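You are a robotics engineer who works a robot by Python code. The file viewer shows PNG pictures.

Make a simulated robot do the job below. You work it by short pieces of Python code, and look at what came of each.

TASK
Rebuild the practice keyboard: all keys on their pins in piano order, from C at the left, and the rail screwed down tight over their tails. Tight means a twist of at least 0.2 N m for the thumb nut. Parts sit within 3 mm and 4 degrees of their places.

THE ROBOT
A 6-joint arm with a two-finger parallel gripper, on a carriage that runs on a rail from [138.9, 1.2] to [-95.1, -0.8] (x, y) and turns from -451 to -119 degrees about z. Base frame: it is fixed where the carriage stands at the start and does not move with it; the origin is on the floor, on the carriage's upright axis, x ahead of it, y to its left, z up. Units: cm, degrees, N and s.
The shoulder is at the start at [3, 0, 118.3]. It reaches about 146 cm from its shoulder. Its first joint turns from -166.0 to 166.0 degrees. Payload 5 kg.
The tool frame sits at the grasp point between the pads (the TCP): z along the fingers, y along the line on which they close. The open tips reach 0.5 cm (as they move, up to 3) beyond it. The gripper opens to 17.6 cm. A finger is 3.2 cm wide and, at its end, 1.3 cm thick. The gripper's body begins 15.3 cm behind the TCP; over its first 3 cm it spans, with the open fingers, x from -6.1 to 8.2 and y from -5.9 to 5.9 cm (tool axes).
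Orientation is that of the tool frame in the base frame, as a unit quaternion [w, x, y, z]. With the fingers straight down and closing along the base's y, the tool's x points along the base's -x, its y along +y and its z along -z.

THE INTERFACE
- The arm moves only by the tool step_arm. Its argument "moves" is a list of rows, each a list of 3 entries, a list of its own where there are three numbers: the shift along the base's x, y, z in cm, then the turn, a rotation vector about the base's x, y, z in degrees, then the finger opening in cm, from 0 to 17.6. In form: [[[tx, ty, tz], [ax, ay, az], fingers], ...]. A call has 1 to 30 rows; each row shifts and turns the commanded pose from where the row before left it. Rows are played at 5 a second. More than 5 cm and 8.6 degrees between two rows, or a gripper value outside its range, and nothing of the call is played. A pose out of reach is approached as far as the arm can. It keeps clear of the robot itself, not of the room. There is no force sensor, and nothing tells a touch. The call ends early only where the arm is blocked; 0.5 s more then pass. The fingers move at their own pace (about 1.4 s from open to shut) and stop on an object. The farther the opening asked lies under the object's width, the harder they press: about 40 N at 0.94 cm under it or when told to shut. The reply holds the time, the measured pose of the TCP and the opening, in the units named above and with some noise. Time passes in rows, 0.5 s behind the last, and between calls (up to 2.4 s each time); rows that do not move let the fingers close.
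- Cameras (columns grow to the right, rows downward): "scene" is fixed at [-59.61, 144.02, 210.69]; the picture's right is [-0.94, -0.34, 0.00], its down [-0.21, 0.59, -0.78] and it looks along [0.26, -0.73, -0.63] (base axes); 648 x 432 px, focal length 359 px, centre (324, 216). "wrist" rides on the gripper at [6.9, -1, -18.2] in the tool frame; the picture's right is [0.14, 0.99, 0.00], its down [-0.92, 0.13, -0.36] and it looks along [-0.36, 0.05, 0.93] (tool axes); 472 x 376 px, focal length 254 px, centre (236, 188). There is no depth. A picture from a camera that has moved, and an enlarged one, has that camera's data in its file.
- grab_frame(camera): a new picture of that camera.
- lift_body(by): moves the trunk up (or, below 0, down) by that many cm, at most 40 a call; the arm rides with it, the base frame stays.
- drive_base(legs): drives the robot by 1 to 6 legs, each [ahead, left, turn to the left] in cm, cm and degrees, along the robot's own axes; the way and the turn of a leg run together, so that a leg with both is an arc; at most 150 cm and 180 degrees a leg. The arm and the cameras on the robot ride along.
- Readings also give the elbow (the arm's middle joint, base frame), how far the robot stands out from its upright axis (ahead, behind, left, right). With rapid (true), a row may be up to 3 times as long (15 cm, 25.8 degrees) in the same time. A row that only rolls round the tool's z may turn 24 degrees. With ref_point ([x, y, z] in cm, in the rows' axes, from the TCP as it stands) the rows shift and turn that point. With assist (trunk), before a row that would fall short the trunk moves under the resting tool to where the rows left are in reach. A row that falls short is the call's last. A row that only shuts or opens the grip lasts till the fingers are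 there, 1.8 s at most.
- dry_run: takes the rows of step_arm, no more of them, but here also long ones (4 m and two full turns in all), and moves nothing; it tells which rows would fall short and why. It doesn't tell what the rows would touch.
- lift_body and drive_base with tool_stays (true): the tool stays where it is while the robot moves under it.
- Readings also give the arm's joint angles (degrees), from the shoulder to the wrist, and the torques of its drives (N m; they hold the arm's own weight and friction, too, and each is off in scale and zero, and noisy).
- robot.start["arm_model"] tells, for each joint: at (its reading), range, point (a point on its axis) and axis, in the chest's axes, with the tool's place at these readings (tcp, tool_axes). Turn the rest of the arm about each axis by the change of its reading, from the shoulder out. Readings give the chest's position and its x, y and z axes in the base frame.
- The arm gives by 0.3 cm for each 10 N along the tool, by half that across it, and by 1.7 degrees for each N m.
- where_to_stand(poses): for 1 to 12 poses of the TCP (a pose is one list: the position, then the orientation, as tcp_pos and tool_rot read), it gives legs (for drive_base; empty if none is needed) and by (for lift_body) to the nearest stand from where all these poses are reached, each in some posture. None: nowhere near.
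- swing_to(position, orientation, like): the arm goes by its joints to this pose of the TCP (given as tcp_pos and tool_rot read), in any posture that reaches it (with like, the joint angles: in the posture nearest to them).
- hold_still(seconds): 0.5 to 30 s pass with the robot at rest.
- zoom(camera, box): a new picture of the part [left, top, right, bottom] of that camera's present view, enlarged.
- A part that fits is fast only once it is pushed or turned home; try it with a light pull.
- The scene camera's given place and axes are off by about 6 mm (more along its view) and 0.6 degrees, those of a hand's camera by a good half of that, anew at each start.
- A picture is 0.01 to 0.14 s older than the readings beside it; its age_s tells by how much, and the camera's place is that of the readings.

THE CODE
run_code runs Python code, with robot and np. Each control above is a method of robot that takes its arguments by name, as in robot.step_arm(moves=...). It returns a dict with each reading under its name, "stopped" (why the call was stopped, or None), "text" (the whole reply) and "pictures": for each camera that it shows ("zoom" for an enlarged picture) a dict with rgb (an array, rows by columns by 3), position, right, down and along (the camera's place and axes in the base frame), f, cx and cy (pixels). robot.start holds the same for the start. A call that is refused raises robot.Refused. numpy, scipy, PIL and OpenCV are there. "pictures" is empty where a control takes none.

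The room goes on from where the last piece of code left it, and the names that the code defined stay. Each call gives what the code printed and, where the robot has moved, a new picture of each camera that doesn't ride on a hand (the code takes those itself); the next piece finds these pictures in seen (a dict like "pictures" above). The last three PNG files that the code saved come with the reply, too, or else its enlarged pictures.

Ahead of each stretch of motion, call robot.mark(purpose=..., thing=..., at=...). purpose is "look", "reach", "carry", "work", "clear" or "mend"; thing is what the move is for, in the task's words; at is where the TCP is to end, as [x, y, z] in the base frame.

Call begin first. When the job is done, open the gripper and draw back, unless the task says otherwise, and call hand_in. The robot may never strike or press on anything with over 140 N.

Request:
begin()

```text
The code runs in /workdir/runs/start0.
time_s: 0.0
tcp_pos: [74.63, 21.7, 120.08]
tool_rot: [0.001, 0.001, 1.0, 0.0]
gripper_width: 17.61
joint angles: [-16.8, 26.1, 0.0, 96.1, 0.0, 57.8, 16.8]
joint torques: [1.36, -51.88, 1.38, -23.19, -0.67, -0.35, -0.35]
elbow: [34.23, 9.33, 174.69]
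trunk travel left (down, up): [-15.0, 20.0]
robot x, y, heading: [-0.14, 0.48, 0.1]
stands out: [162.0, 118.3, 40.3, 24.7]
chest position: [-0.02, -0.0, 118.23]
chest axes: [[1.0, 0.0, 0.0], [0.0, 1.0, 0.0], [0.0, 0.0, 1.0]]
at 0 s; pictures: scene
```

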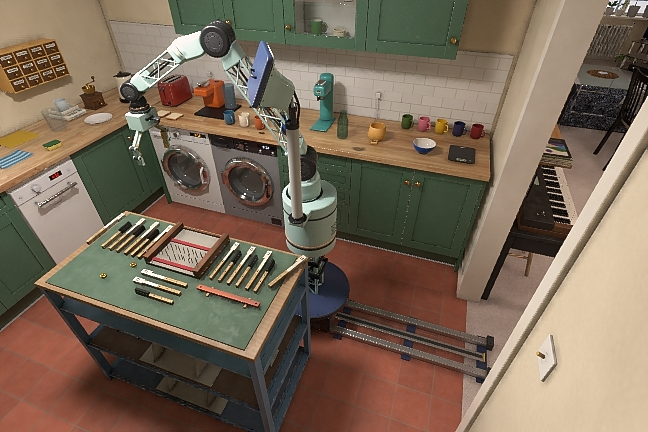

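```python
import json
from PIL import Image
print({k:v for k,v in robot.start.items() if k not in('pictures',)})
print({k:(v if k!='rgb' else v.shape) for k,v in robot.start['pictures']['scene'].items()})
z=robot.zoom(camera='scene',box=[30,190,320,383])
print(z['text'])
Image.fromarray(z['pictures']['zoom']['rgb']).save('z0.png')
print({k:(v if k!='rgb' else v.shape) for k,v in z['pictures']['zoom'].items()})
w=robot.grab_frame(camera='wrist')
print({k:(v if k!='rgb' else v.shape) for k,v in w['pictures']['wrist'].items()})
Image.fromarray(w['pictures']['wrist']['rgb']).save('w0.png')
```

```text
{'stopped': None, 'text': 'time_s: 0.0\ntcp_pos: [74.63, 21.7, 120.08]\ntool_rot: [0.001, 0.001, 1.0, 0.0]\ngripper_width: 17.61\njoint angles: [-16.8, 26.1, 0.0, 96.1, 0.0, 57.8, 16.8]\njoint torques: [1.36, -51.88, 1.38, -23.19, -0.67, -0.35, -0.35]\nelbow: [34.23, 9.33, 174.69]\ntrunk travel left (down, up): [-15.0, 20.0]\nrobot x, y, heading: [-0.14, 0.48, 0.1]\nstands out: [162.0, 118.3, 40.3, 24.7]\nchest position: [-0.02, -0.0, 118.23]\nchest axes: [[1.0, 0.0, 0.0], [0.0, 1.0, 0.0], [0.0, 0.0, 1.0]]', 'time_s': 0.0, 'tcp_pos': [74.63, 21.7, 120.08], 'tool_rot': [0.001, 0.001, 1.0, 0.0], 'gripper_width': 17.61, 'joint angles': [-16.8, 26.1, 0.0, 96.1, 0.0, 57.8, 16.8], 'joint torques': [1.36, -51.88, 1.38, -23.19, -0.67, -0.35, -0.35], 'elbow': [34.23, 9.33, 174.69], 'trunk travel left (down, up)': [-15.0, 20.0], 'robot x, y, heading': [-0.14, 0.48, 0.1], 'stands out': [162.0, 118.3, 40.3, 24.7], 'chest position': [-0.02, -0.0, 118.23], 'chest axes': [[1.0, 0.0, 0.0], [0.0, 1.0, 0.0], [0.0, 0.0, 1.0]], 'arm_model': {'at': [-16.85, 26.08, 0.0, 96.08, 0.0, 57.83, 16.85], 'range': [[-164.0, 164.0], [-84.0, 118.0], [0.0, 0.0], [2.0, 147.0], [-164.0, 164.0], [-115.0, 115.0],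 [-172.0, 172.0]], 'point': [[3.0, 0.0, -17.8], [3.0, 0.0, 0.0], [11.2, 2.48, 17.5], [34.21, 9.45, 56.36], [48.69, 13.84, 52.16], [74.61, 21.69, 35.13], [74.61, 21.69, 28.13]], 'axis': [[0.0, 0.0, -1.0], [-0.2898, 0.9571, 0.0], [0.0, 0.0, 0.0], [-0.2898, 0.9571, 0.0], [0.8102, 0.2454, -0.5323], [-0.2899, 0.9571, 0.0], [0.0001, 0.0, -1.0]], 'slides': [False, False, False, False, False, False, False], 'tcp': [74.61, 21.69, 1.83], 'tool_axes': [[-1.0, 0.0, -0.0001], [0.0, 1.0, 0.0], [0.0001, 0.0, -1.0]]}}
{'position': array([-59.61, 144.02, 210.69]), 'right': array([-0.9412, -0.3378,  0.    ]), 'down': array([-0.2119,  0.5904, -0.7788]), 'along': array([ 0.2631, -0.7331, -0.6272]), 'f': 359.0, 'cx': 324.0, 'cy': 216.0, 'age_s': 0.039, 'rgb': (432, 648, 3)}
2.23 times; it has an f, cx and cy of its own
{'position': array([-59.61, 144.02, 210.69]), 'right': array([-0.9412, -0.3378,  0.    ]), 'down': array([-0.2119,  0.5904, -0.7788]), 'along': array([ 0.2631, -0.7331, -0.6272]), 'f': 802.1, 'cx': 656.9, 'cy': 58.5, 'age_s': 0.039, 'rgb': (432, 648, 3)}
{'position': array([ 67.76,  20.63, 138.38]), 'right': array([-0.1383,  0.9904, -0.0014]), 'down': array([0.922 , 0.1293, 0.3648]), 'along': array([ 0.3614,  0.0492, -0.9311]), 'f': 254.2, 'cx': 236.0, 'cy': 188.0, 'age_s': 0.035, 'rgb': (376, 472, 3)}
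at 0 s; pictures: z0.png, w0.png
```

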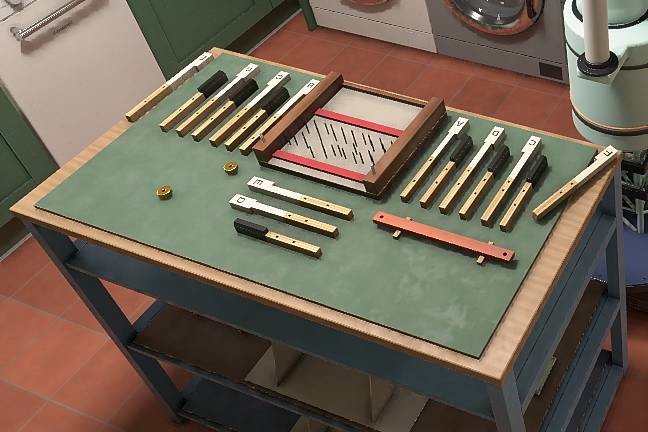

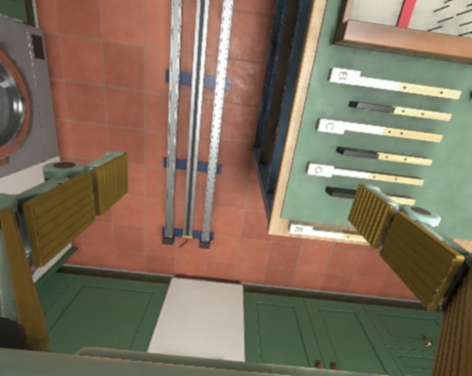

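```python
Z={}
for n,b in {'a':[80,205,188,277],'b':[135,212,243,284],'c':[200,235,315,312]}.items():
    z=robot.zoom(camera='scene',box=b)
    Z[n]=z['pictures']['zoom']
    print(z['text'])
    Image.fromarray(Z[n]['rgb']).resize((1296,864),Image.LANCZOS).save(f'z{n}.png')
```

```text
6.00 times; it has an f, cx and cy of its own
6.00 times; it has an f, cx and cy of its own
5.61 times; it has an f, cx and cy of its own
at 0 s; pictures: za.png, zb.png, zc.png
```

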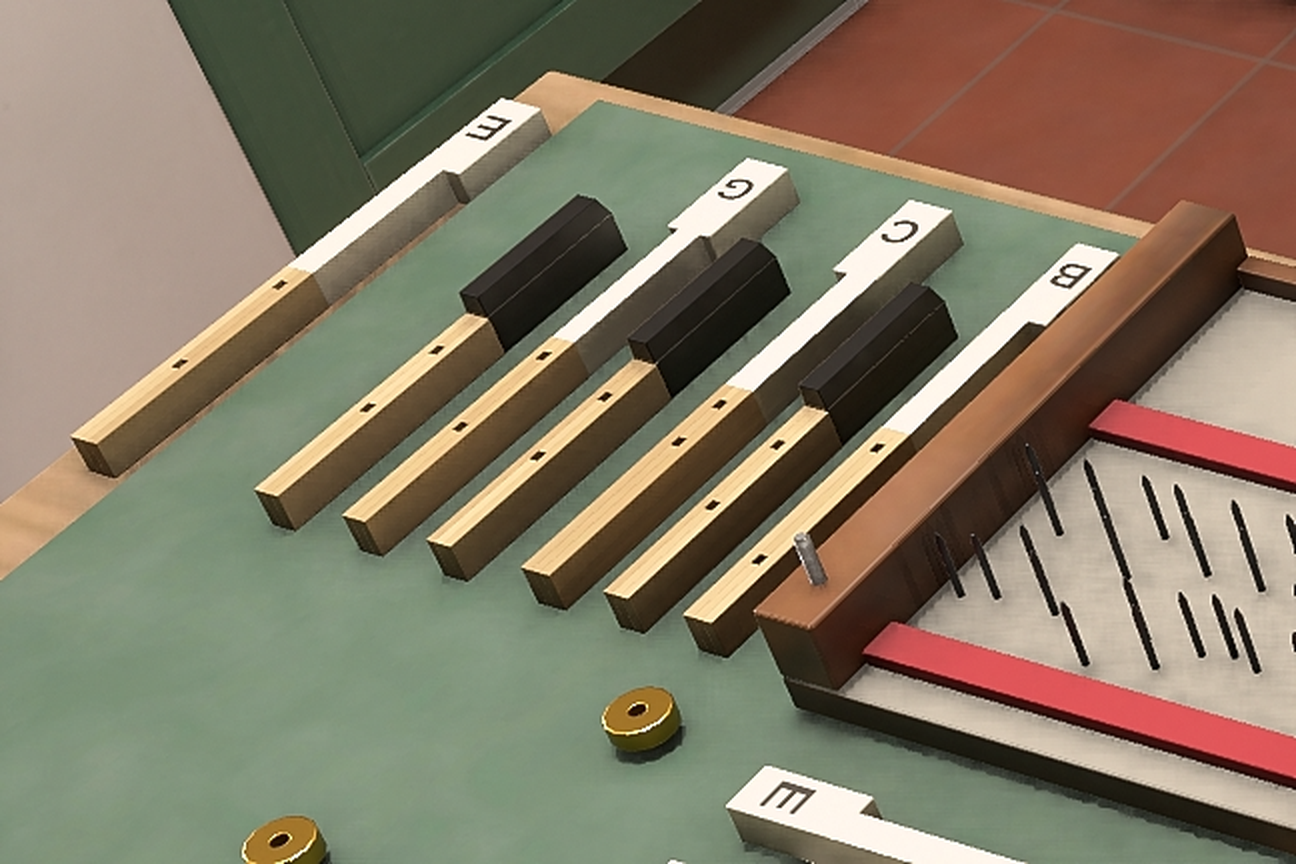

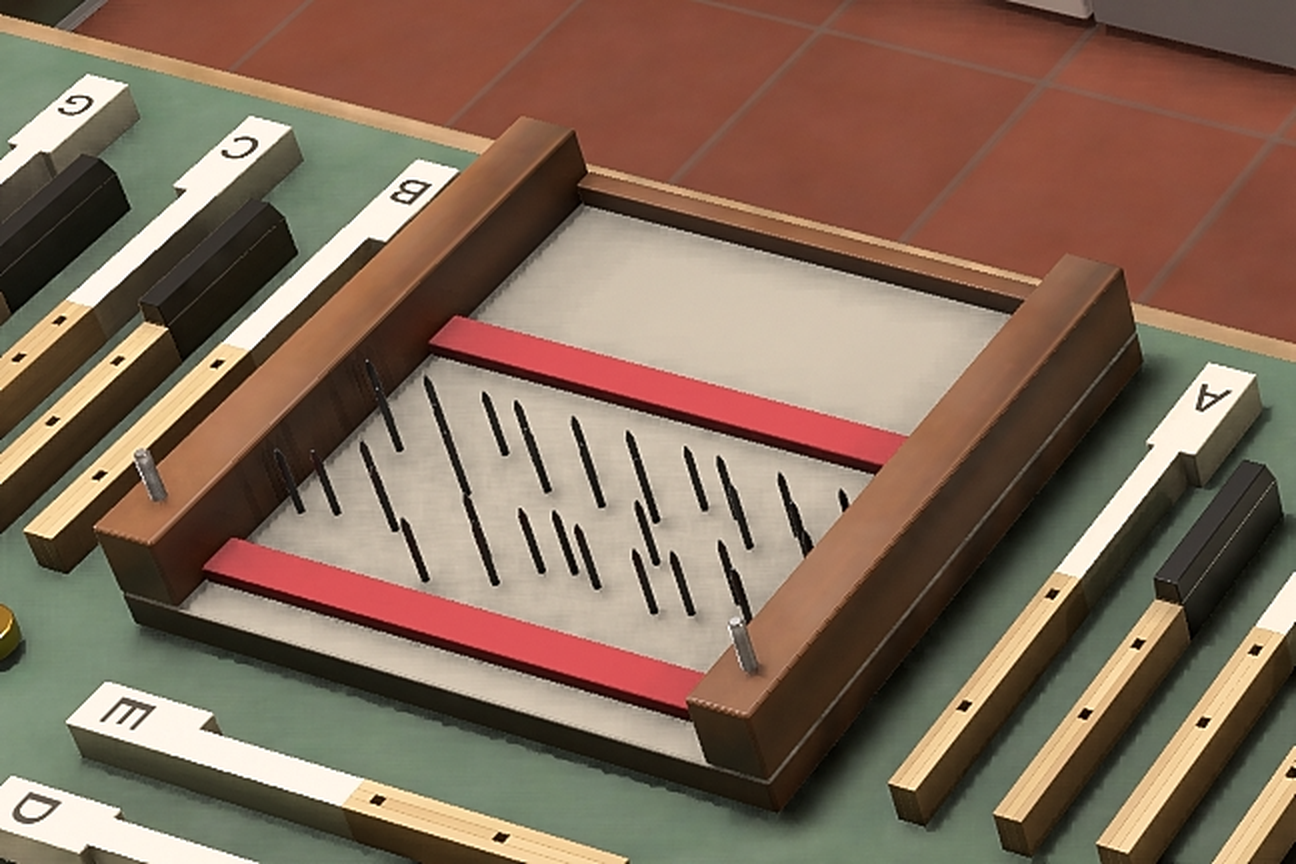

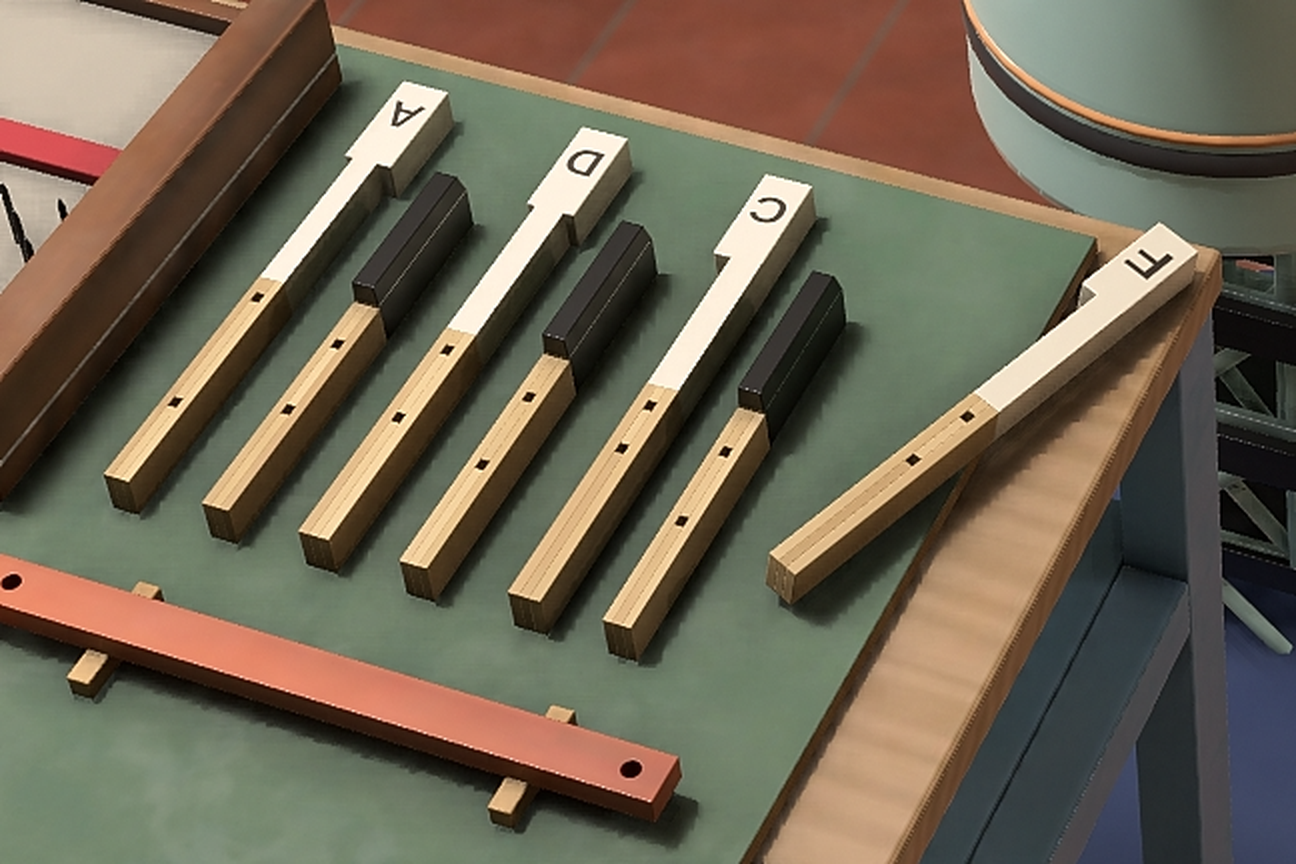

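```python
for n,b in {'d':[92,250,200,322],'e':[150,232,210,272],'f':[180,262,288,334]}.items():
    z=robot.zoom(camera='scene',box=b)
    Z[n]=z['pictures']['zoom']
    print(z['text'])
    Image.fromarray(Z[n]['rgb']).resize((1296,864),Image.LANCZOS).save(f'z{n}.png')
```

```text
6.00 times; it has an f, cx and cy of its own
10.80 times; it has an f, cx and cy of its own
6.00 times; it has an f, cx and cy of its own
at 0 s; pictures: zd.png, ze.png, zf.png
```

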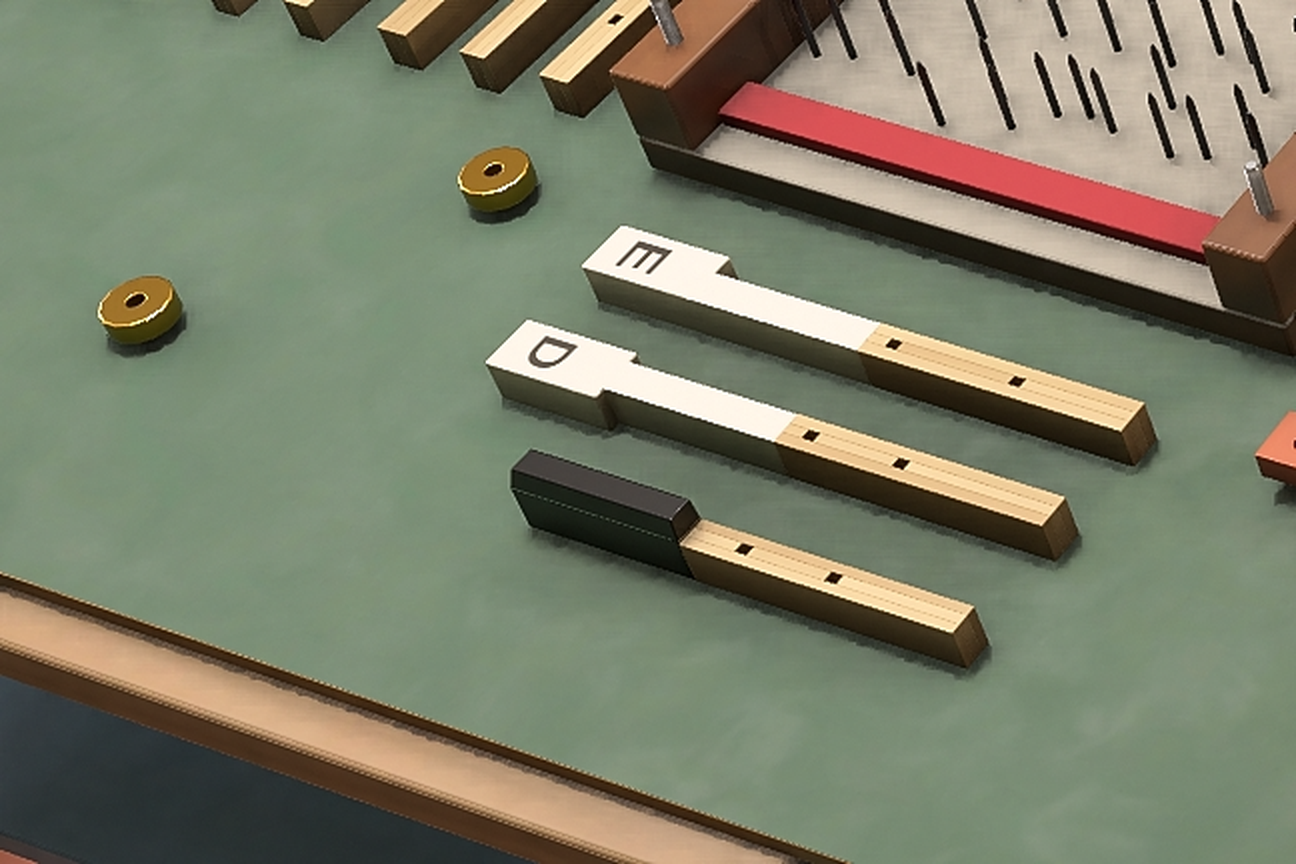

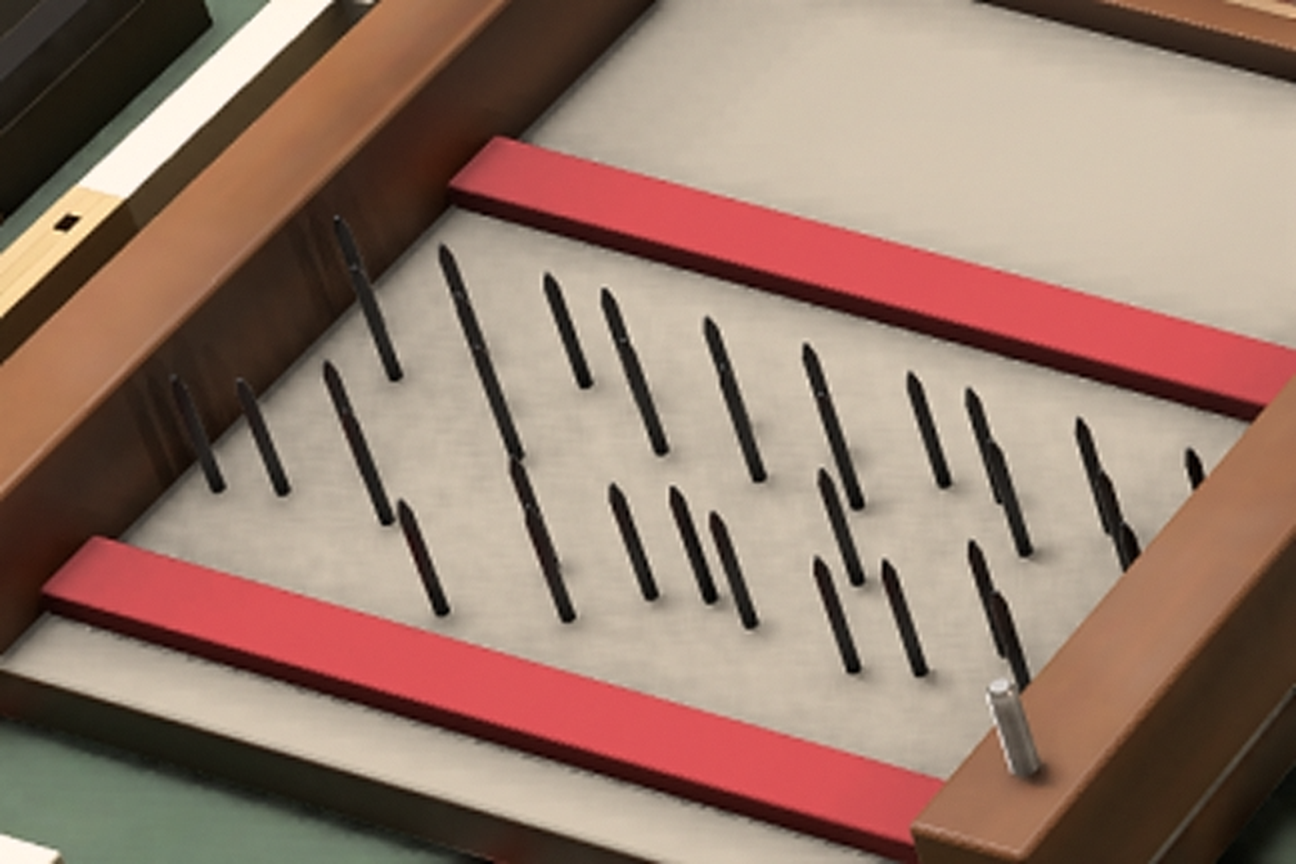

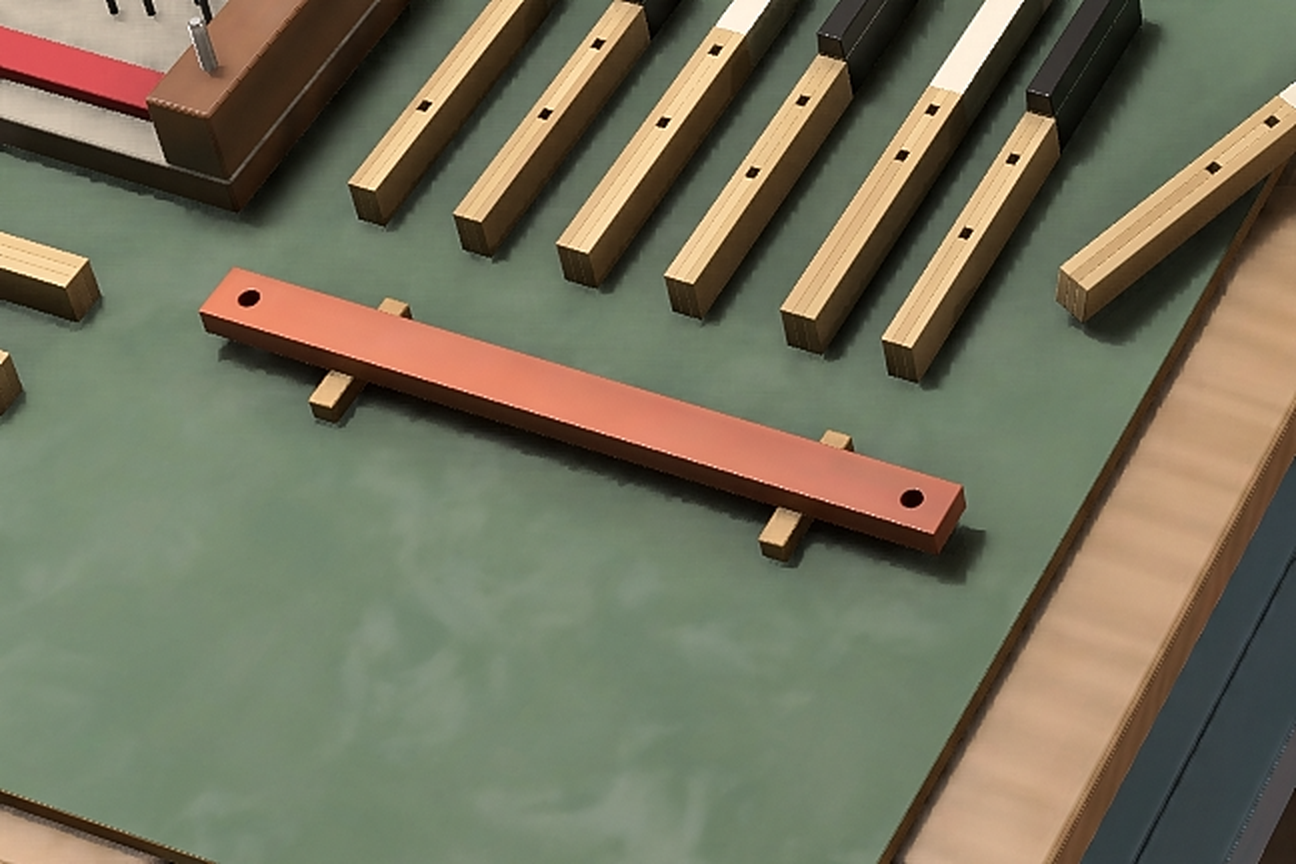

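```python
import cv2, pickle
from scipy.spatial.transform import Rotation as Rot
from scipy.optimize import least_squares
def ray(p,u,v):
    d=p['along']+p['right']*(u-p['cx'])/p['f']+p['down']*(v-p['cy'])/p['f']
    return np.array(p['position'],float), d/np.linalg.norm(d)
def proj(p,X):
    X=np.asarray(X,float)-p['position']
    zz=X@p['along']
    return np.stack([p['cx']+p['f']*(X@p['right'])/zz, p['cy']+p['f']*(X@p['down'])/zz],-1)
def onz(p,u,v,z):
    o,d=ray(p,u,v); return o+d*(z-o[2])/d[2]
def tri(obs):
    A=np.zeros((3,3));b=np.zeros(3);rs=[]
    for p,u,v in obs:
        o,d=ray(p,u,v);M=np.eye(3)-np.outer(d,d);A+=M;b+=M@o;rs.append((M,o))
    X=np.linalg.solve(A,b)
    return X,[round(float(np.linalg.norm(M@(X-o))),3) for M,o in rs]
def save(p,name,s=2):
    im=Image.fromarray(p['rgb']); im.resize((int(im.width*s),int(im.height*s)),Image.LANCZOS).save(name)
z=robot.zoom(camera='wrist',box=[300,0,472,137]); W0a=z['pictures']['zoom']; print(z['text'],W0a['rgb'].shape,W0a['f'],W0a['cx'],W0a['cy']); save(W0a,'w0a.png',2.5)
z=robot.zoom(camera='wrist',box=[270,110,442,247]); W0b=z['pictures']['zoom']; save(W0b,'w0b.png',2.5)
```

```text
2.74 times; it has an f, cx and cy of its own (376, 472, 3) 697.7 -175.6 515.9
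at 0 s; pictures: w0a.png, w0b.png
```

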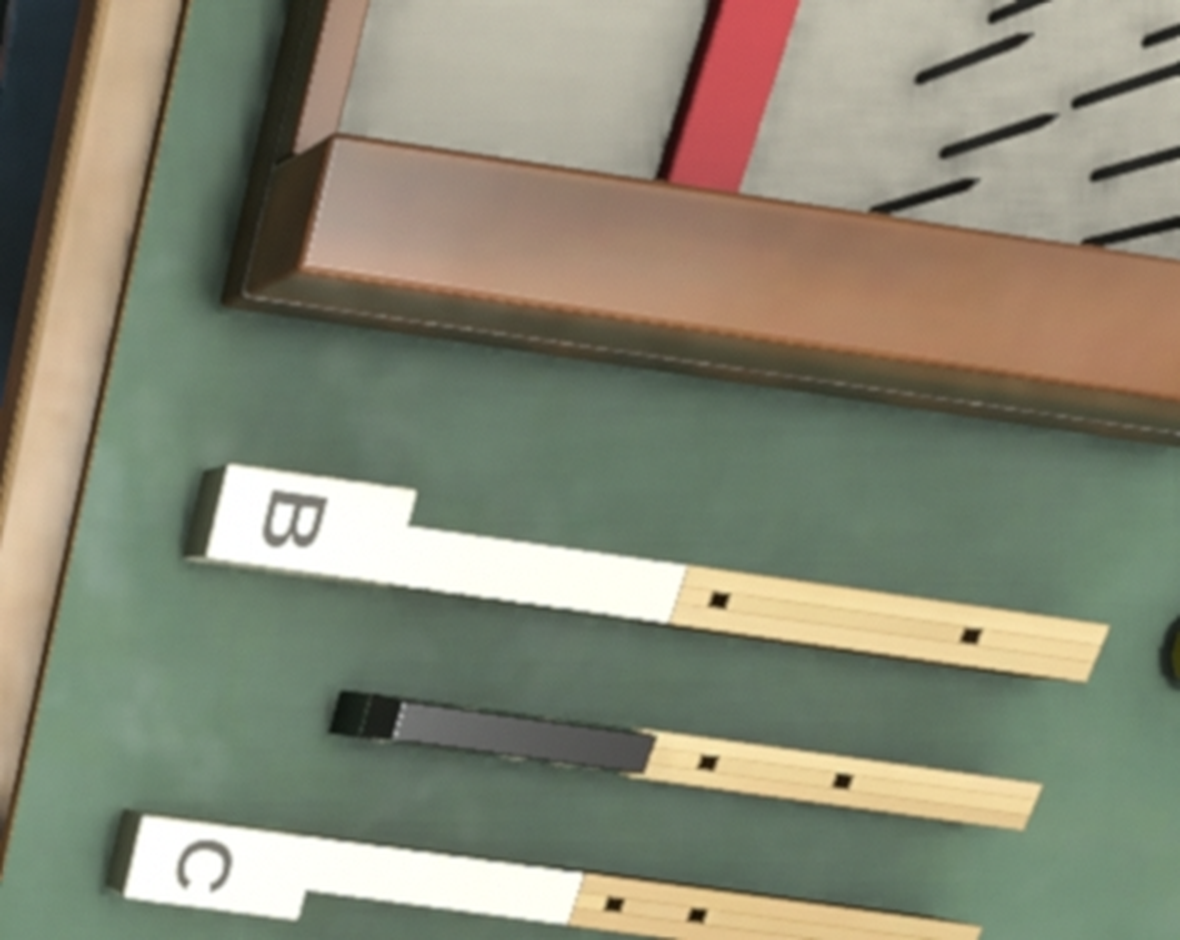

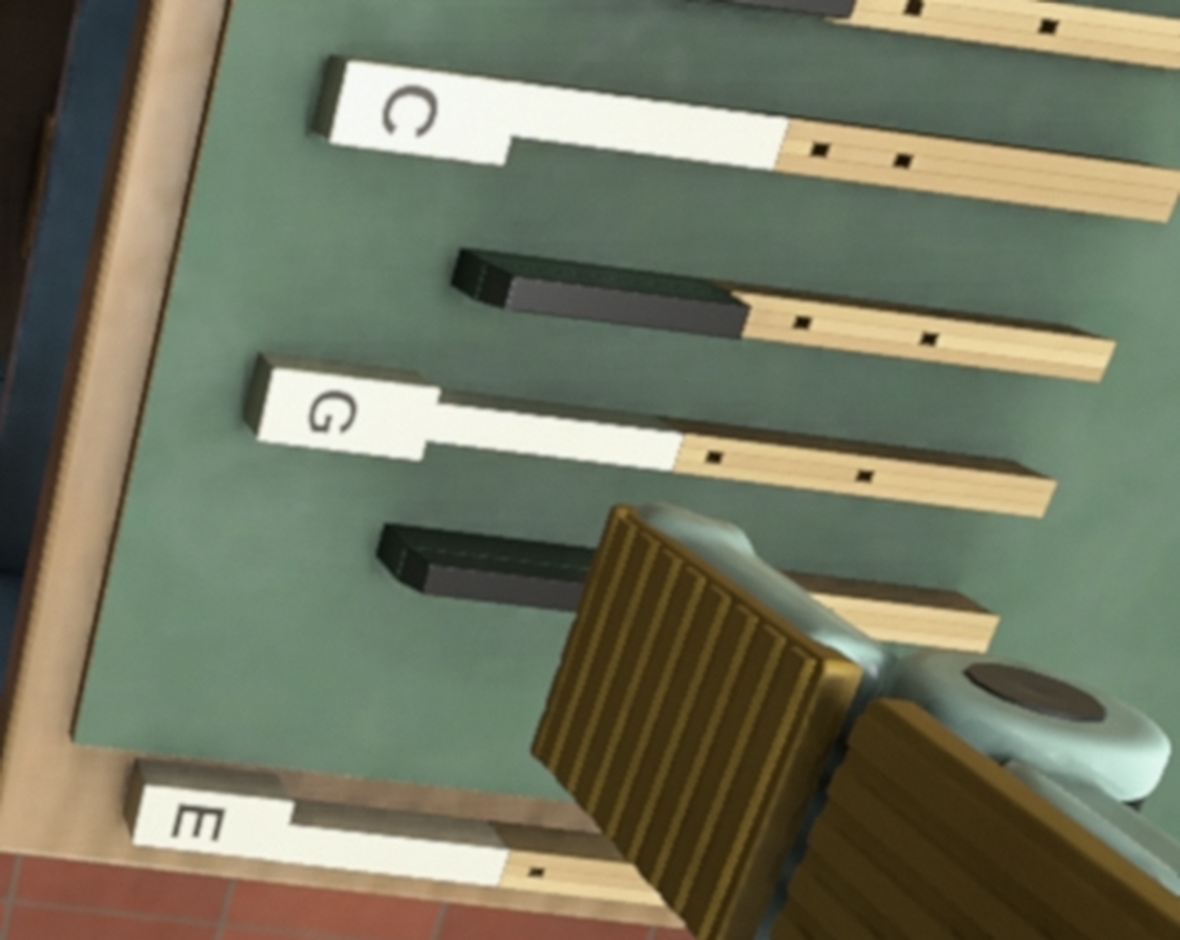

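```python
def P(p,u,v,s): return (p,u/s,v/s)
pairs={'B1':((877,447),W0a,(719,600)),'B2':((759,559),W0a,(971,635)),
'k1a':((777,444),W0a,(708,762)),'k1b':((712,505),W0a,(843,780)),
'C1':((719,404),W0b,(820,149)),'C2':((678,441),W0b,(903,160)),
'k2a':((605,396),W0b,(802,322)),'k2b':((538,456),W0b,(929,339)),
'G1':((543,355),W0b,(714,457)),'G2':((460,427),W0b,(865,476)),
'E1':((280,285),W0b,(537,872)),'matcorner':((598,101),W0b,(76,741))}
for k,(a,w_,b) in pairs.items():
    X,r=tri([P(Z['a'],*a,2),P(w_,*b,2.5)])
    print(k,X.round(2),r)
X,r=tri([P(Z['b'],521,116,2),P(W0a,303,268,2.5)]);print('cheek outer front top',X.round(2),r)
X,r=tri([P(Z['b'],572,130,2),P(W0a,335,134,2.5)]);print('cheek inner front top',X.round(2),r)
```

```text
B1 [63.48 50.37 89.61] [0.037, 0.037]
B2 [63.41 57.26 89.58] [0.074, 0.074]
k1a [67.41 51.62 89.63] [0.07, 0.07]
k1b [67.36 55.41 89.6 ] [0.078, 0.078]
C1 [71.37 50.47 89.64] [0.081, 0.081]
C2 [71.35 52.85 89.64] [0.085, 0.085]
k2a [76.15 51.7  89.66] [0.091, 0.091]
k2b [76.12 55.51 89.61] [0.08, 0.08]
G1 [80.43 50.56 89.68] [0.102, 0.102]
G2 [80.39 55.22 89.63] [0.106, 0.106]
E1 [95.42 50.15 88.83] [0.132, 0.132]
matcorner [93.23 34.36 87.79] [0.096, 0.096]
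cheek outer front top [58.34 36.19 93.14] [0.05, 0.05]
cheek inner front top [55.74 36.17 93.08] [0.025, 0.025]
at 0 s; pictures: none, as the robot has not moved
```

```python
def ortho(ps,x0,x1,y0,y1,z,res=20):
    xs=np.arange(x0,x1,1/res); ys=np.arange(y1,y0,-1/res)
    X,Y=np.meshgrid(xs,ys); G=np.stack([X,Y,np.full_like(X,z)],-1)
    out=np.zeros(X.shape+(3,),np.uint8)
    for p in ps:
        uv=proj(p,G).astype(np.float32)-0.5
        h,w=p['rgb'].shape[:2]
        m=(uv[...,0]>=0)&(uv[...,0]<w-1)&(uv[...,1]>=0)&(uv[...,1]<h-1)
        im=cv2.remap(p['rgb'],uv[...,0],uv[...,1],cv2.INTER_CUBIC)
        out[m]=im[m]
    return out
def grid(im,x0,x1,y0,y1,res,step=5,lines=False):
    im=im.copy()
    for x in np.arange(np.ceil(x0/step)*step,x1,step):
        u=int(round((x-x0)*res)); cv2.line(im,(u,0),(u,im.shape[0] if lines else 12),(0,255,255),1); cv2.putText(im,f'{x:g}',(u+2,24),0,0.45,(0,255,255),1)
    for y in np.arange(np.ceil(y0/step)*step,y1,step):
        v=int(round((y1-y)*res)); cv2.line(im,(0,v),(im.shape[1] if lines else 12,v),(0,255,255),1); cv2.putText(im,f'{y:g}',(14,v+4),0,0.45,(0,255,255),1)
    return im
ps=[robot.start['pictures']['scene']]+[Z[k] for k in 'fdcab']
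im=ortho(ps,-12,104,25,100,89.6,13)
Image.fromarray(grid(im,-12,104,25,100,13)).save('o.png')
```

```text
at 0 s; pictures: o.png
```

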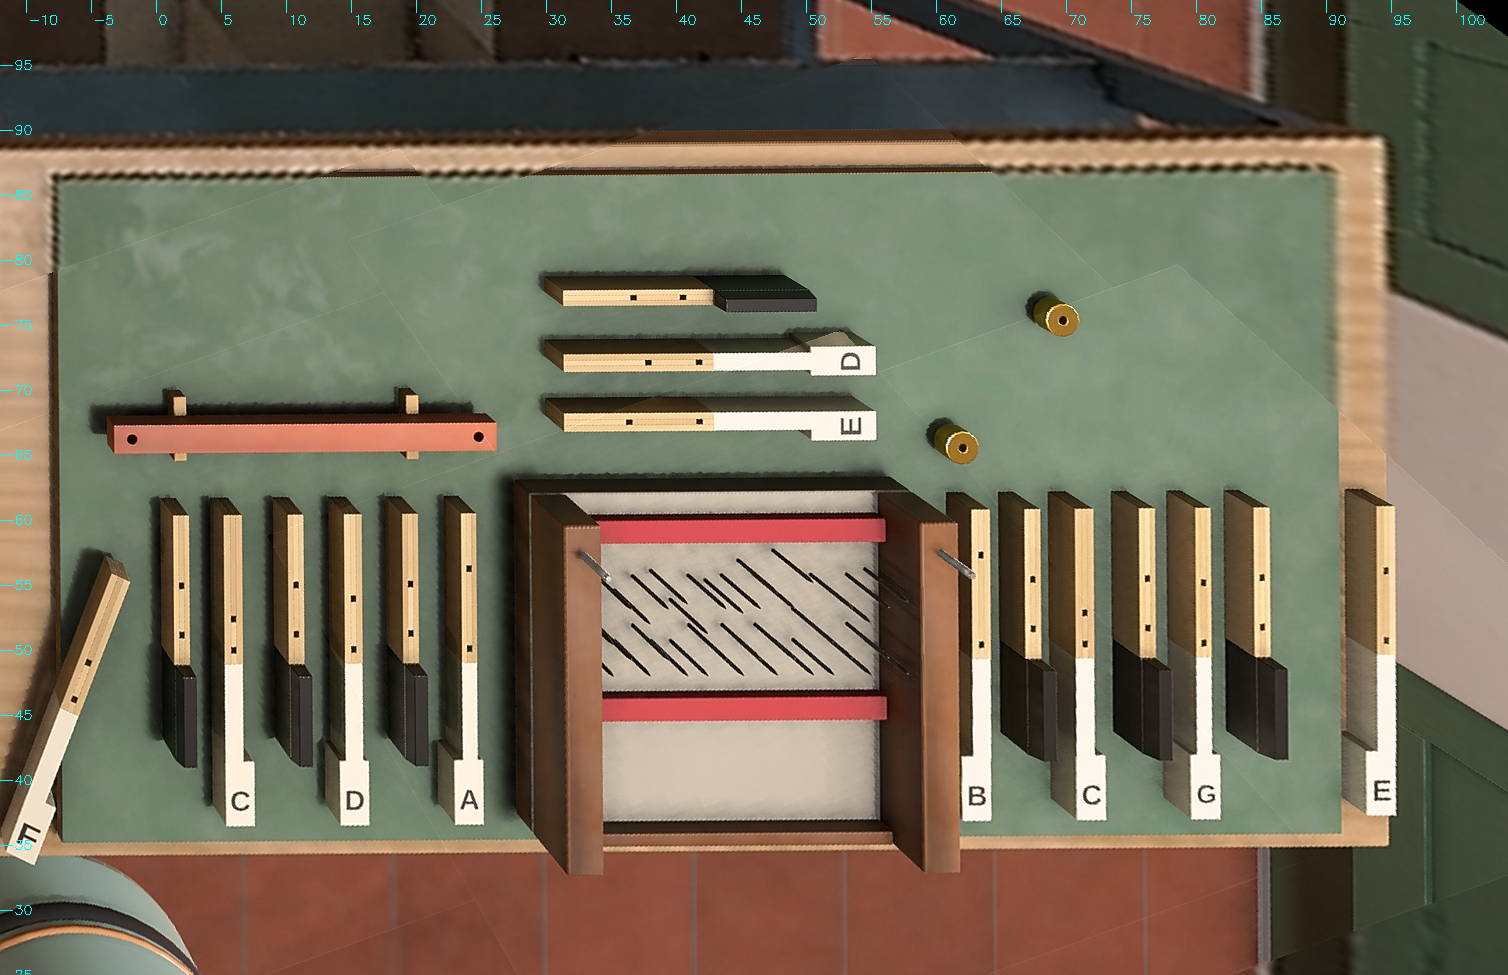

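```python
e=Z['e'];b=Z['b']
def T(name,*o):
    X,r=tri(list(o));print(name,X.round(2),r);return X
T('E2 front tip',P(e,338,216,2),P(W0a,977,183,2.5))
T('D# front tip',P(e,352,262,2),P(W0a,1056,117,2.5))
T('D# front base',P(e,396,377,2),P(W0a,945,154,2.5))
T('D2 front tip',P(e,443,244,2),P(W0a,1032,36,2.5))
T('cheek bottom front outer',P(b,521,116,2),P(W0a,303,268,2.5))
def hgt(p,base,top,z0,s=2):
    B=onz(p,base[0]/s,base[1]/s,z0)
    zs=np.arange(z0-6,z0+6,0.005)
    uv=proj(p,np.c_[np.full_like(zs,B[0]),np.full_like(zs,B[1]),zs])
    d=np.linalg.norm(uv-np.array(top)/s,axis=1);i=d.argmin()
    return B.round(2),round(zs[i],2),round(d[i],2)
print('frame corner mat->base top',hgt(b,(779,811),(771,782),87.7))
print('frame corner mat->cheek top',hgt(b,(779,811),(749,716),87.7))
print('key A tail',hgt(Z['c'],(137,513),(129,482),87.7))
print('key C tail',hgt(Z['c'],(545,634),(540,601),87.7))
print('felt',hgt(e,(457,206),(450,186),89.0))
print('felt back',hgt(e,(50,612),(43,592),89.0))
print('pin',hgt(e,(586,385),(547,272),89.0))
print('pin',hgt(e,(944,485),(910,371),89.0))
print('pin',hgt(e,(443,612),(402,499),89.0))
print('stud',hgt(e,(1025,768),(1000,686),93.1))
print('slip',hgt(b,(583,205),(579,186),89.0))
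```

```text
E2 front tip [54.63 50.76 92.91] [0.012, 0.012]
D# front tip [53.24 51.92 92.98] [0.026, 0.026]
D# front base [53.2  51.98 89.53] [0.005, 0.005]
D2 front tip [51.84 50.74 92.92] [0.024, 0.024]
cheek bottom front outer [58.34 36.19 93.14] [0.05, 0.05]
frame corner mat->base top (array([28.94, 61.76, 87.7 ]), np.float64(89.26), np.float64(0.54))
frame corner mat->cheek top (array([28.94, 61.76, 87.7 ]), np.float64(92.86), np.float64(0.27))
key A tail (array([23.49, 60.51, 87.7 ]), np.float64(89.5), np.float64(0.42))
key C tail (array([ 5.22, 60.41, 87.7 ]), np.float64(89.61), np.float64(0.77))
felt (array([56.05, 46.46, 89.  ]), np.float64(89.6), np.float64(0.15))
felt back (array([55.97, 60.14, 89.  ]), np.float64(89.58), np.float64(0.41))
pin (array([49.51, 50.35, 89.  ]), np.float64(92.44), np.float64(0.33))
pin (array([40.06, 50.31, 89.  ]), np.float64(92.45), np.float64(0.92))
pin (array([47.95, 57.26, 89.  ]), np.float64(92.41), np.float64(0.75))
stud (array([30.2 , 59.82, 93.1 ]), np.float64(95.48), np.float64(0.39))
slip (array([56.13, 36.46, 89.  ]), np.float64(90.02), np.float64(0.88))
at 0 s; pictures: none, as the robot has not moved
```

```python
import time
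def Rt(yaw):
    c,s=np.cos(np.radians(yaw)),np.sin(np.radians(yaw))
    return np.array([[c,s,0],[s,-c,0],[0,0,-1.]])
def q2R(q): return Rot.from_quat([q[1],q[2],q[3],q[0]]).as_matrix()
def R2q(R):
    q=Rot.from_matrix(R).as_quat(); return [float(q[3]),float(q[0]),float(q[1]),float(q[2])]
S={'p':np.array([74.62,21.69,120.06]),'R':Rt(180),'g':17.6,'last':robot.start}
LOG=[]
def plan(wps,vmax=4.4,wmax=7.5,acc=1.6,vend=0.5,blend=4.0,p0=None,R0=None,g0=None):
    """wps: list of (pos,R or yaw or None,grip or None[,vmax]); blended corners, eased speed"""
    p0=S['p'] if p0 is None else p0; R0=S['R'] if R0 is None else R0; g0=S['g'] if g0 is None else g0
    Ps=[np.array(p0,float)];Rs=[R0];Gs=[g0];Vs=[vmax]
    for w in wps:
        Ps.append(np.array(w[0],float))
        r=w[1]; Rs.append(Rs[-1] if r is None else (Rt(r) if np.isscalar(r) else r))
        Gs.append(Gs[-1] if w[2] is None else w[2]); Vs.append(w[3] if len(w)>3 else vmax)
    # 8-vector nodes: pos, cumulative rotvec (deg), grip, speed cap
    rv=[np.zeros(3)]
    for a,b_ in zip(Rs[:-1],Rs[1:]): rv.append(rv[-1]+np.degrees(Rot.from_matrix(b_@a.T).as_rotvec()))
    N=[np.r_[p,r,g] for p,r,g in zip(Ps,rv,Gs)]
    k=vmax/wmax
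    def dist(a,b_): return max(np.linalg.norm(a[:3]-b_[:3]),k*np.linalg.norm(a[3:6]-b_[3:6]),1e-6)
    pts=[N[0]];cap=[Vs[1]]
    def line(a,b_,v):
        n=max(2,int(dist(a,b_)/0.02))
        for t in np.linspace(0,1,n)[1:]: pts.append(a+(b_-a)*t);cap.append(v)
    cur=N[0]
    for i in range(1,len(N)):
        if i<len(N)-1:
            l1,l2=dist(N[i-1],N[i]),dist(N[i],N[i+1])
            a=N[i]+(N[i-1]-N[i])*min(blend/l1,0.5); c=N[i]+(N[i+1]-N[i])*min(blend/l2,0.5)
            line(cur,a,Vs[i])
            for t in np.linspace(0,1,300)[1:]:
                pts.append((1-t)**2*a+2*t*(1-t)*N[i]+t*t*c);cap.append(Vs[i]*(1-t)+Vs[i+1]*t)
            cur=c
        else: line(cur,N[i],Vs[i])
    pts=np.array(pts);cap=np.array(cap)
    ds=np.maximum(np.linalg.norm(np.diff(pts[:,:3],axis=0),axis=1),k*np.linalg.norm(np.diff(pts[:,3:6],axis=0),axis=1))+1e-9
    v=cap.copy();v[0]=min(v[0],0.5);v[-1]=min(v[-1],vend*0.5)
    for i in range(1,len(v)): v[i]=min(v[i],np.sqrt(v[i-1]**2+2*acc*ds[i-1]))
    for i in range(len(v)-2,-1,-1): v[i]=min(v[i],np.sqrt(v[i+1]**2+2*acc*0.7*ds[i]))
    t=np.r_[0,np.cumsum(ds/((v[1:]+v[:-1])/2))]
    n=max(1,int(np.ceil(t[-1]))); ts=np.linspace(0,t[-1],n+1)
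    Q=np.stack([np.interp(ts,t,pts[:,j]) for j in range(7)],1)
    Q[-1]=N[-1]
    rows=[];Rc=R0
    for i,(a,b_) in enumerate(zip(Q[:-1],Q[1:])):
        d=b_[3:6]-a[3:6]
        if i==n-1: d=np.degrees(Rot.from_matrix(Rs[-1]@Rc.T).as_rotvec())
        Rc=Rot.from_rotvec(np.radians(d)).as_matrix()@Rc
        rows.append([[float(x) for x in b_[:3]-a[:3]],[float(x) for x in d],float(np.clip(b_[6],0,17.6))])
    return rows
def yawof(R): return np.degrees(np.arctan2(R[1,0],R[0,0]))
def show(r):
    R=q2R(r['tool_rot'])
    print('t',r['time_s'],'tcp',r['tcp_pos'],'yaw %.2f'%yawof(R),'zax',np.degrees(R[:2,2]).round(2),'g',r['gripper_width'],'| cmd',S['p'].round(2),'%.2f'%yawof(S['R']),'| J',r['joint angles'],'T',r['joint torques'],'stop',r['stopped'])
def play(rows,**kw):
    for i in range(0,len(rows),30):
        ch=rows[i:i+30]
        r=robot.step_arm(moves=ch,**kw)
        for row in ch:
            S['p']=S['p']+np.array(row[0]); S['R']=Rot.from_rotvec(np.radians(row[1])).as_matrix()@S['R']; S['g']=row[2]
        S['last']=r; LOG.append((S['p'].copy(),S['R'].copy(),{k:v for k,v in r.items() if k!='pictures'}))
        if r['stopped']:
            print(r['text']); show(r); raise RuntimeError('stopped')
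    show(r); return r
def go(wps,**kw): return play(plan(wps,**kw))
def grip(g,n=1): return play([[[0,0,0],[0,0,0],float(g)]]*n)
rows=plan([([80.4,47.2,99.0],90.5,3.2)])
print(len(rows)); print(robot.dry_run(moves=rows)['text'])
```

```text
15
every row is in reach
at 0 s; pictures: scene
```

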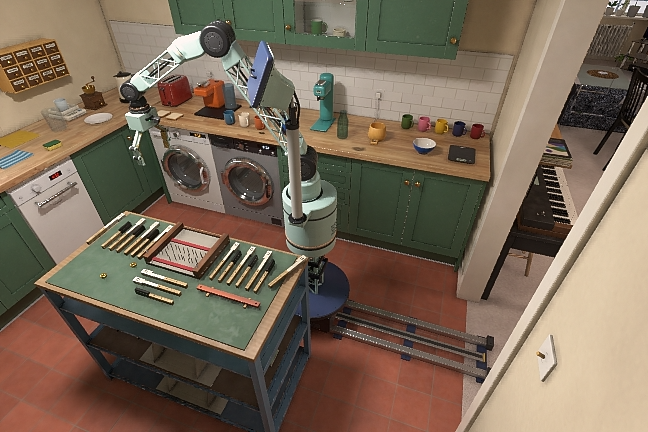

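```python
def mosaic(cam,box,s,n=1):
    """high-res picture of box at scale s, stitched from zooms"""
    W,H,f0=(648,432,359.0) if cam=='scene' else (472,376,254.2)
    tw,th=W/s,H/s
    l,t,r_,b_=box
    nx=max(1,int(np.ceil((r_-l-2)/(tw-2)))); ny=max(1,int(np.ceil((b_-t-2)/(th-2))))
    xs=np.linspace(l,max(l,r_-tw),nx); ys=np.linspace(t,max(t,b_-th),ny)
    tiles=[]
    for y in ys:
        for x in xs:
            x0=min(int(round(x)),int(W-tw));y0=min(int(round(y)),int(H-th))
            for _ in range(n):
                tiles.append(robot.zoom(camera=cam,box=[x0,y0,x0+tw,y0+th])['pictures']['zoom'])
    f=np.mean([p['f'] for p in tiles])
    cx=(W/2-l)*s; cy=(H/2-t)*s
    ow,oh=int((r_-l)*s),int((b_-t)*s)
    acc=np.zeros((oh,ow,3),np.float32);wt=np.zeros((oh,ow),np.float32)
    for p in tiles:
        k=f/p['f']
        M=np.array([[k,0,cx-k*p['cx']+0.5*(k-1)],[0,k,cy-k*p['cy']+0.5*(k-1)]])
        m=np.zeros(p['rgb'].shape[:2],np.float32)+1e-3;m[3:-3,3:-3]=1
        acc+=cv2.warpAffine(p['rgb'].astype(np.float32)*m[...,None],M,(ow,oh),flags=cv2.INTER_LINEAR)
        wt+=cv2.warpAffine(m,M,(ow,oh),flags=cv2.INTER_LINEAR)
    out={'rgb':np.clip(acc/np.maximum(wt,1e-6)[...,None],0,255).astype(np.uint8),'f':f,'cx':cx,'cy':cy}
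    for k in('position','right','down','along'): out[k]=np.mean([p[k] for p in tiles],0)
    out['sd']=np.std([p['position'] for p in tiles],0); out['cam']=cam; out['tiles']=[(p['f'],p['cx'],p['cy']) for p in tiles]
    return out
t0=time.time()
SC0=mosaic('scene',[80,205,315,325],6,n=2); print(time.time()-t0,SC0['rgb'].shape,SC0['tiles'])
t0=time.time()
WR0=mosaic('wrist',[0,0,472,282],4); print(time.time()-t0,WR0['rgb'].shape,WR0['sd'],WR0['position'],WR0['tiles'])
save(SC0,'sc0.png',1); save(WR0,'wr0.png',1)
```

```text
10.327389478683472 (720, 1410, 3) [(2153.9, 1464.0, 66.0), (2153.9, 1464.0, 66.0), (2153.9, 1080.0, 66.0), (2153.9, 1080.0, 66.0), (2153.9, 702.0, 66.0), (2153.9, 702.0, 66.0), (2153.9, 1464.0, -222.0), (2153.9, 1464.0, -222.0), (2153.9, 1080.0, -222.0), (2153.9, 1080.0, -222.0), (2153.9, 702.0, -222.0), (2153.9, 702.0, -222.0)]
19.500646591186523 (1128, 1888, 3) [0.00000000e+00 0.00000000e+00 5.68434189e-14] [ 67.76  20.63 138.38] [(1017.0, 944.0, 752.0), (1017.0, 592.0, 752.0), (1017.0, 236.0, 752.0), (1017.0, -120.0, 752.0), (1017.0, -472.0, 752.0), (1017.0, 944.0, 500.0), (1017.0, 592.0, 500.0), (1017.0, 236.0, 500.0), (1017.0, -120.0, 500.0), (1017.0, -472.0, 500.0), (1017.0, 944.0, 252.0), (1017.0, 592.0, 252.0), (1017.0, 236.0, 252.0), (1017.0, -120.0, 252.0), (1017.0, -472.0, 252.0), (1017.0, 944.0, 0.0), (1017.0, 592.0, 0.0), (1017.0, 236.0, 0.0), (1017.0, -120.0, 0.0), (1017.0, -472.0, 0.0)]
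at 0 s; pictures: sc0.png, wr0.png
```

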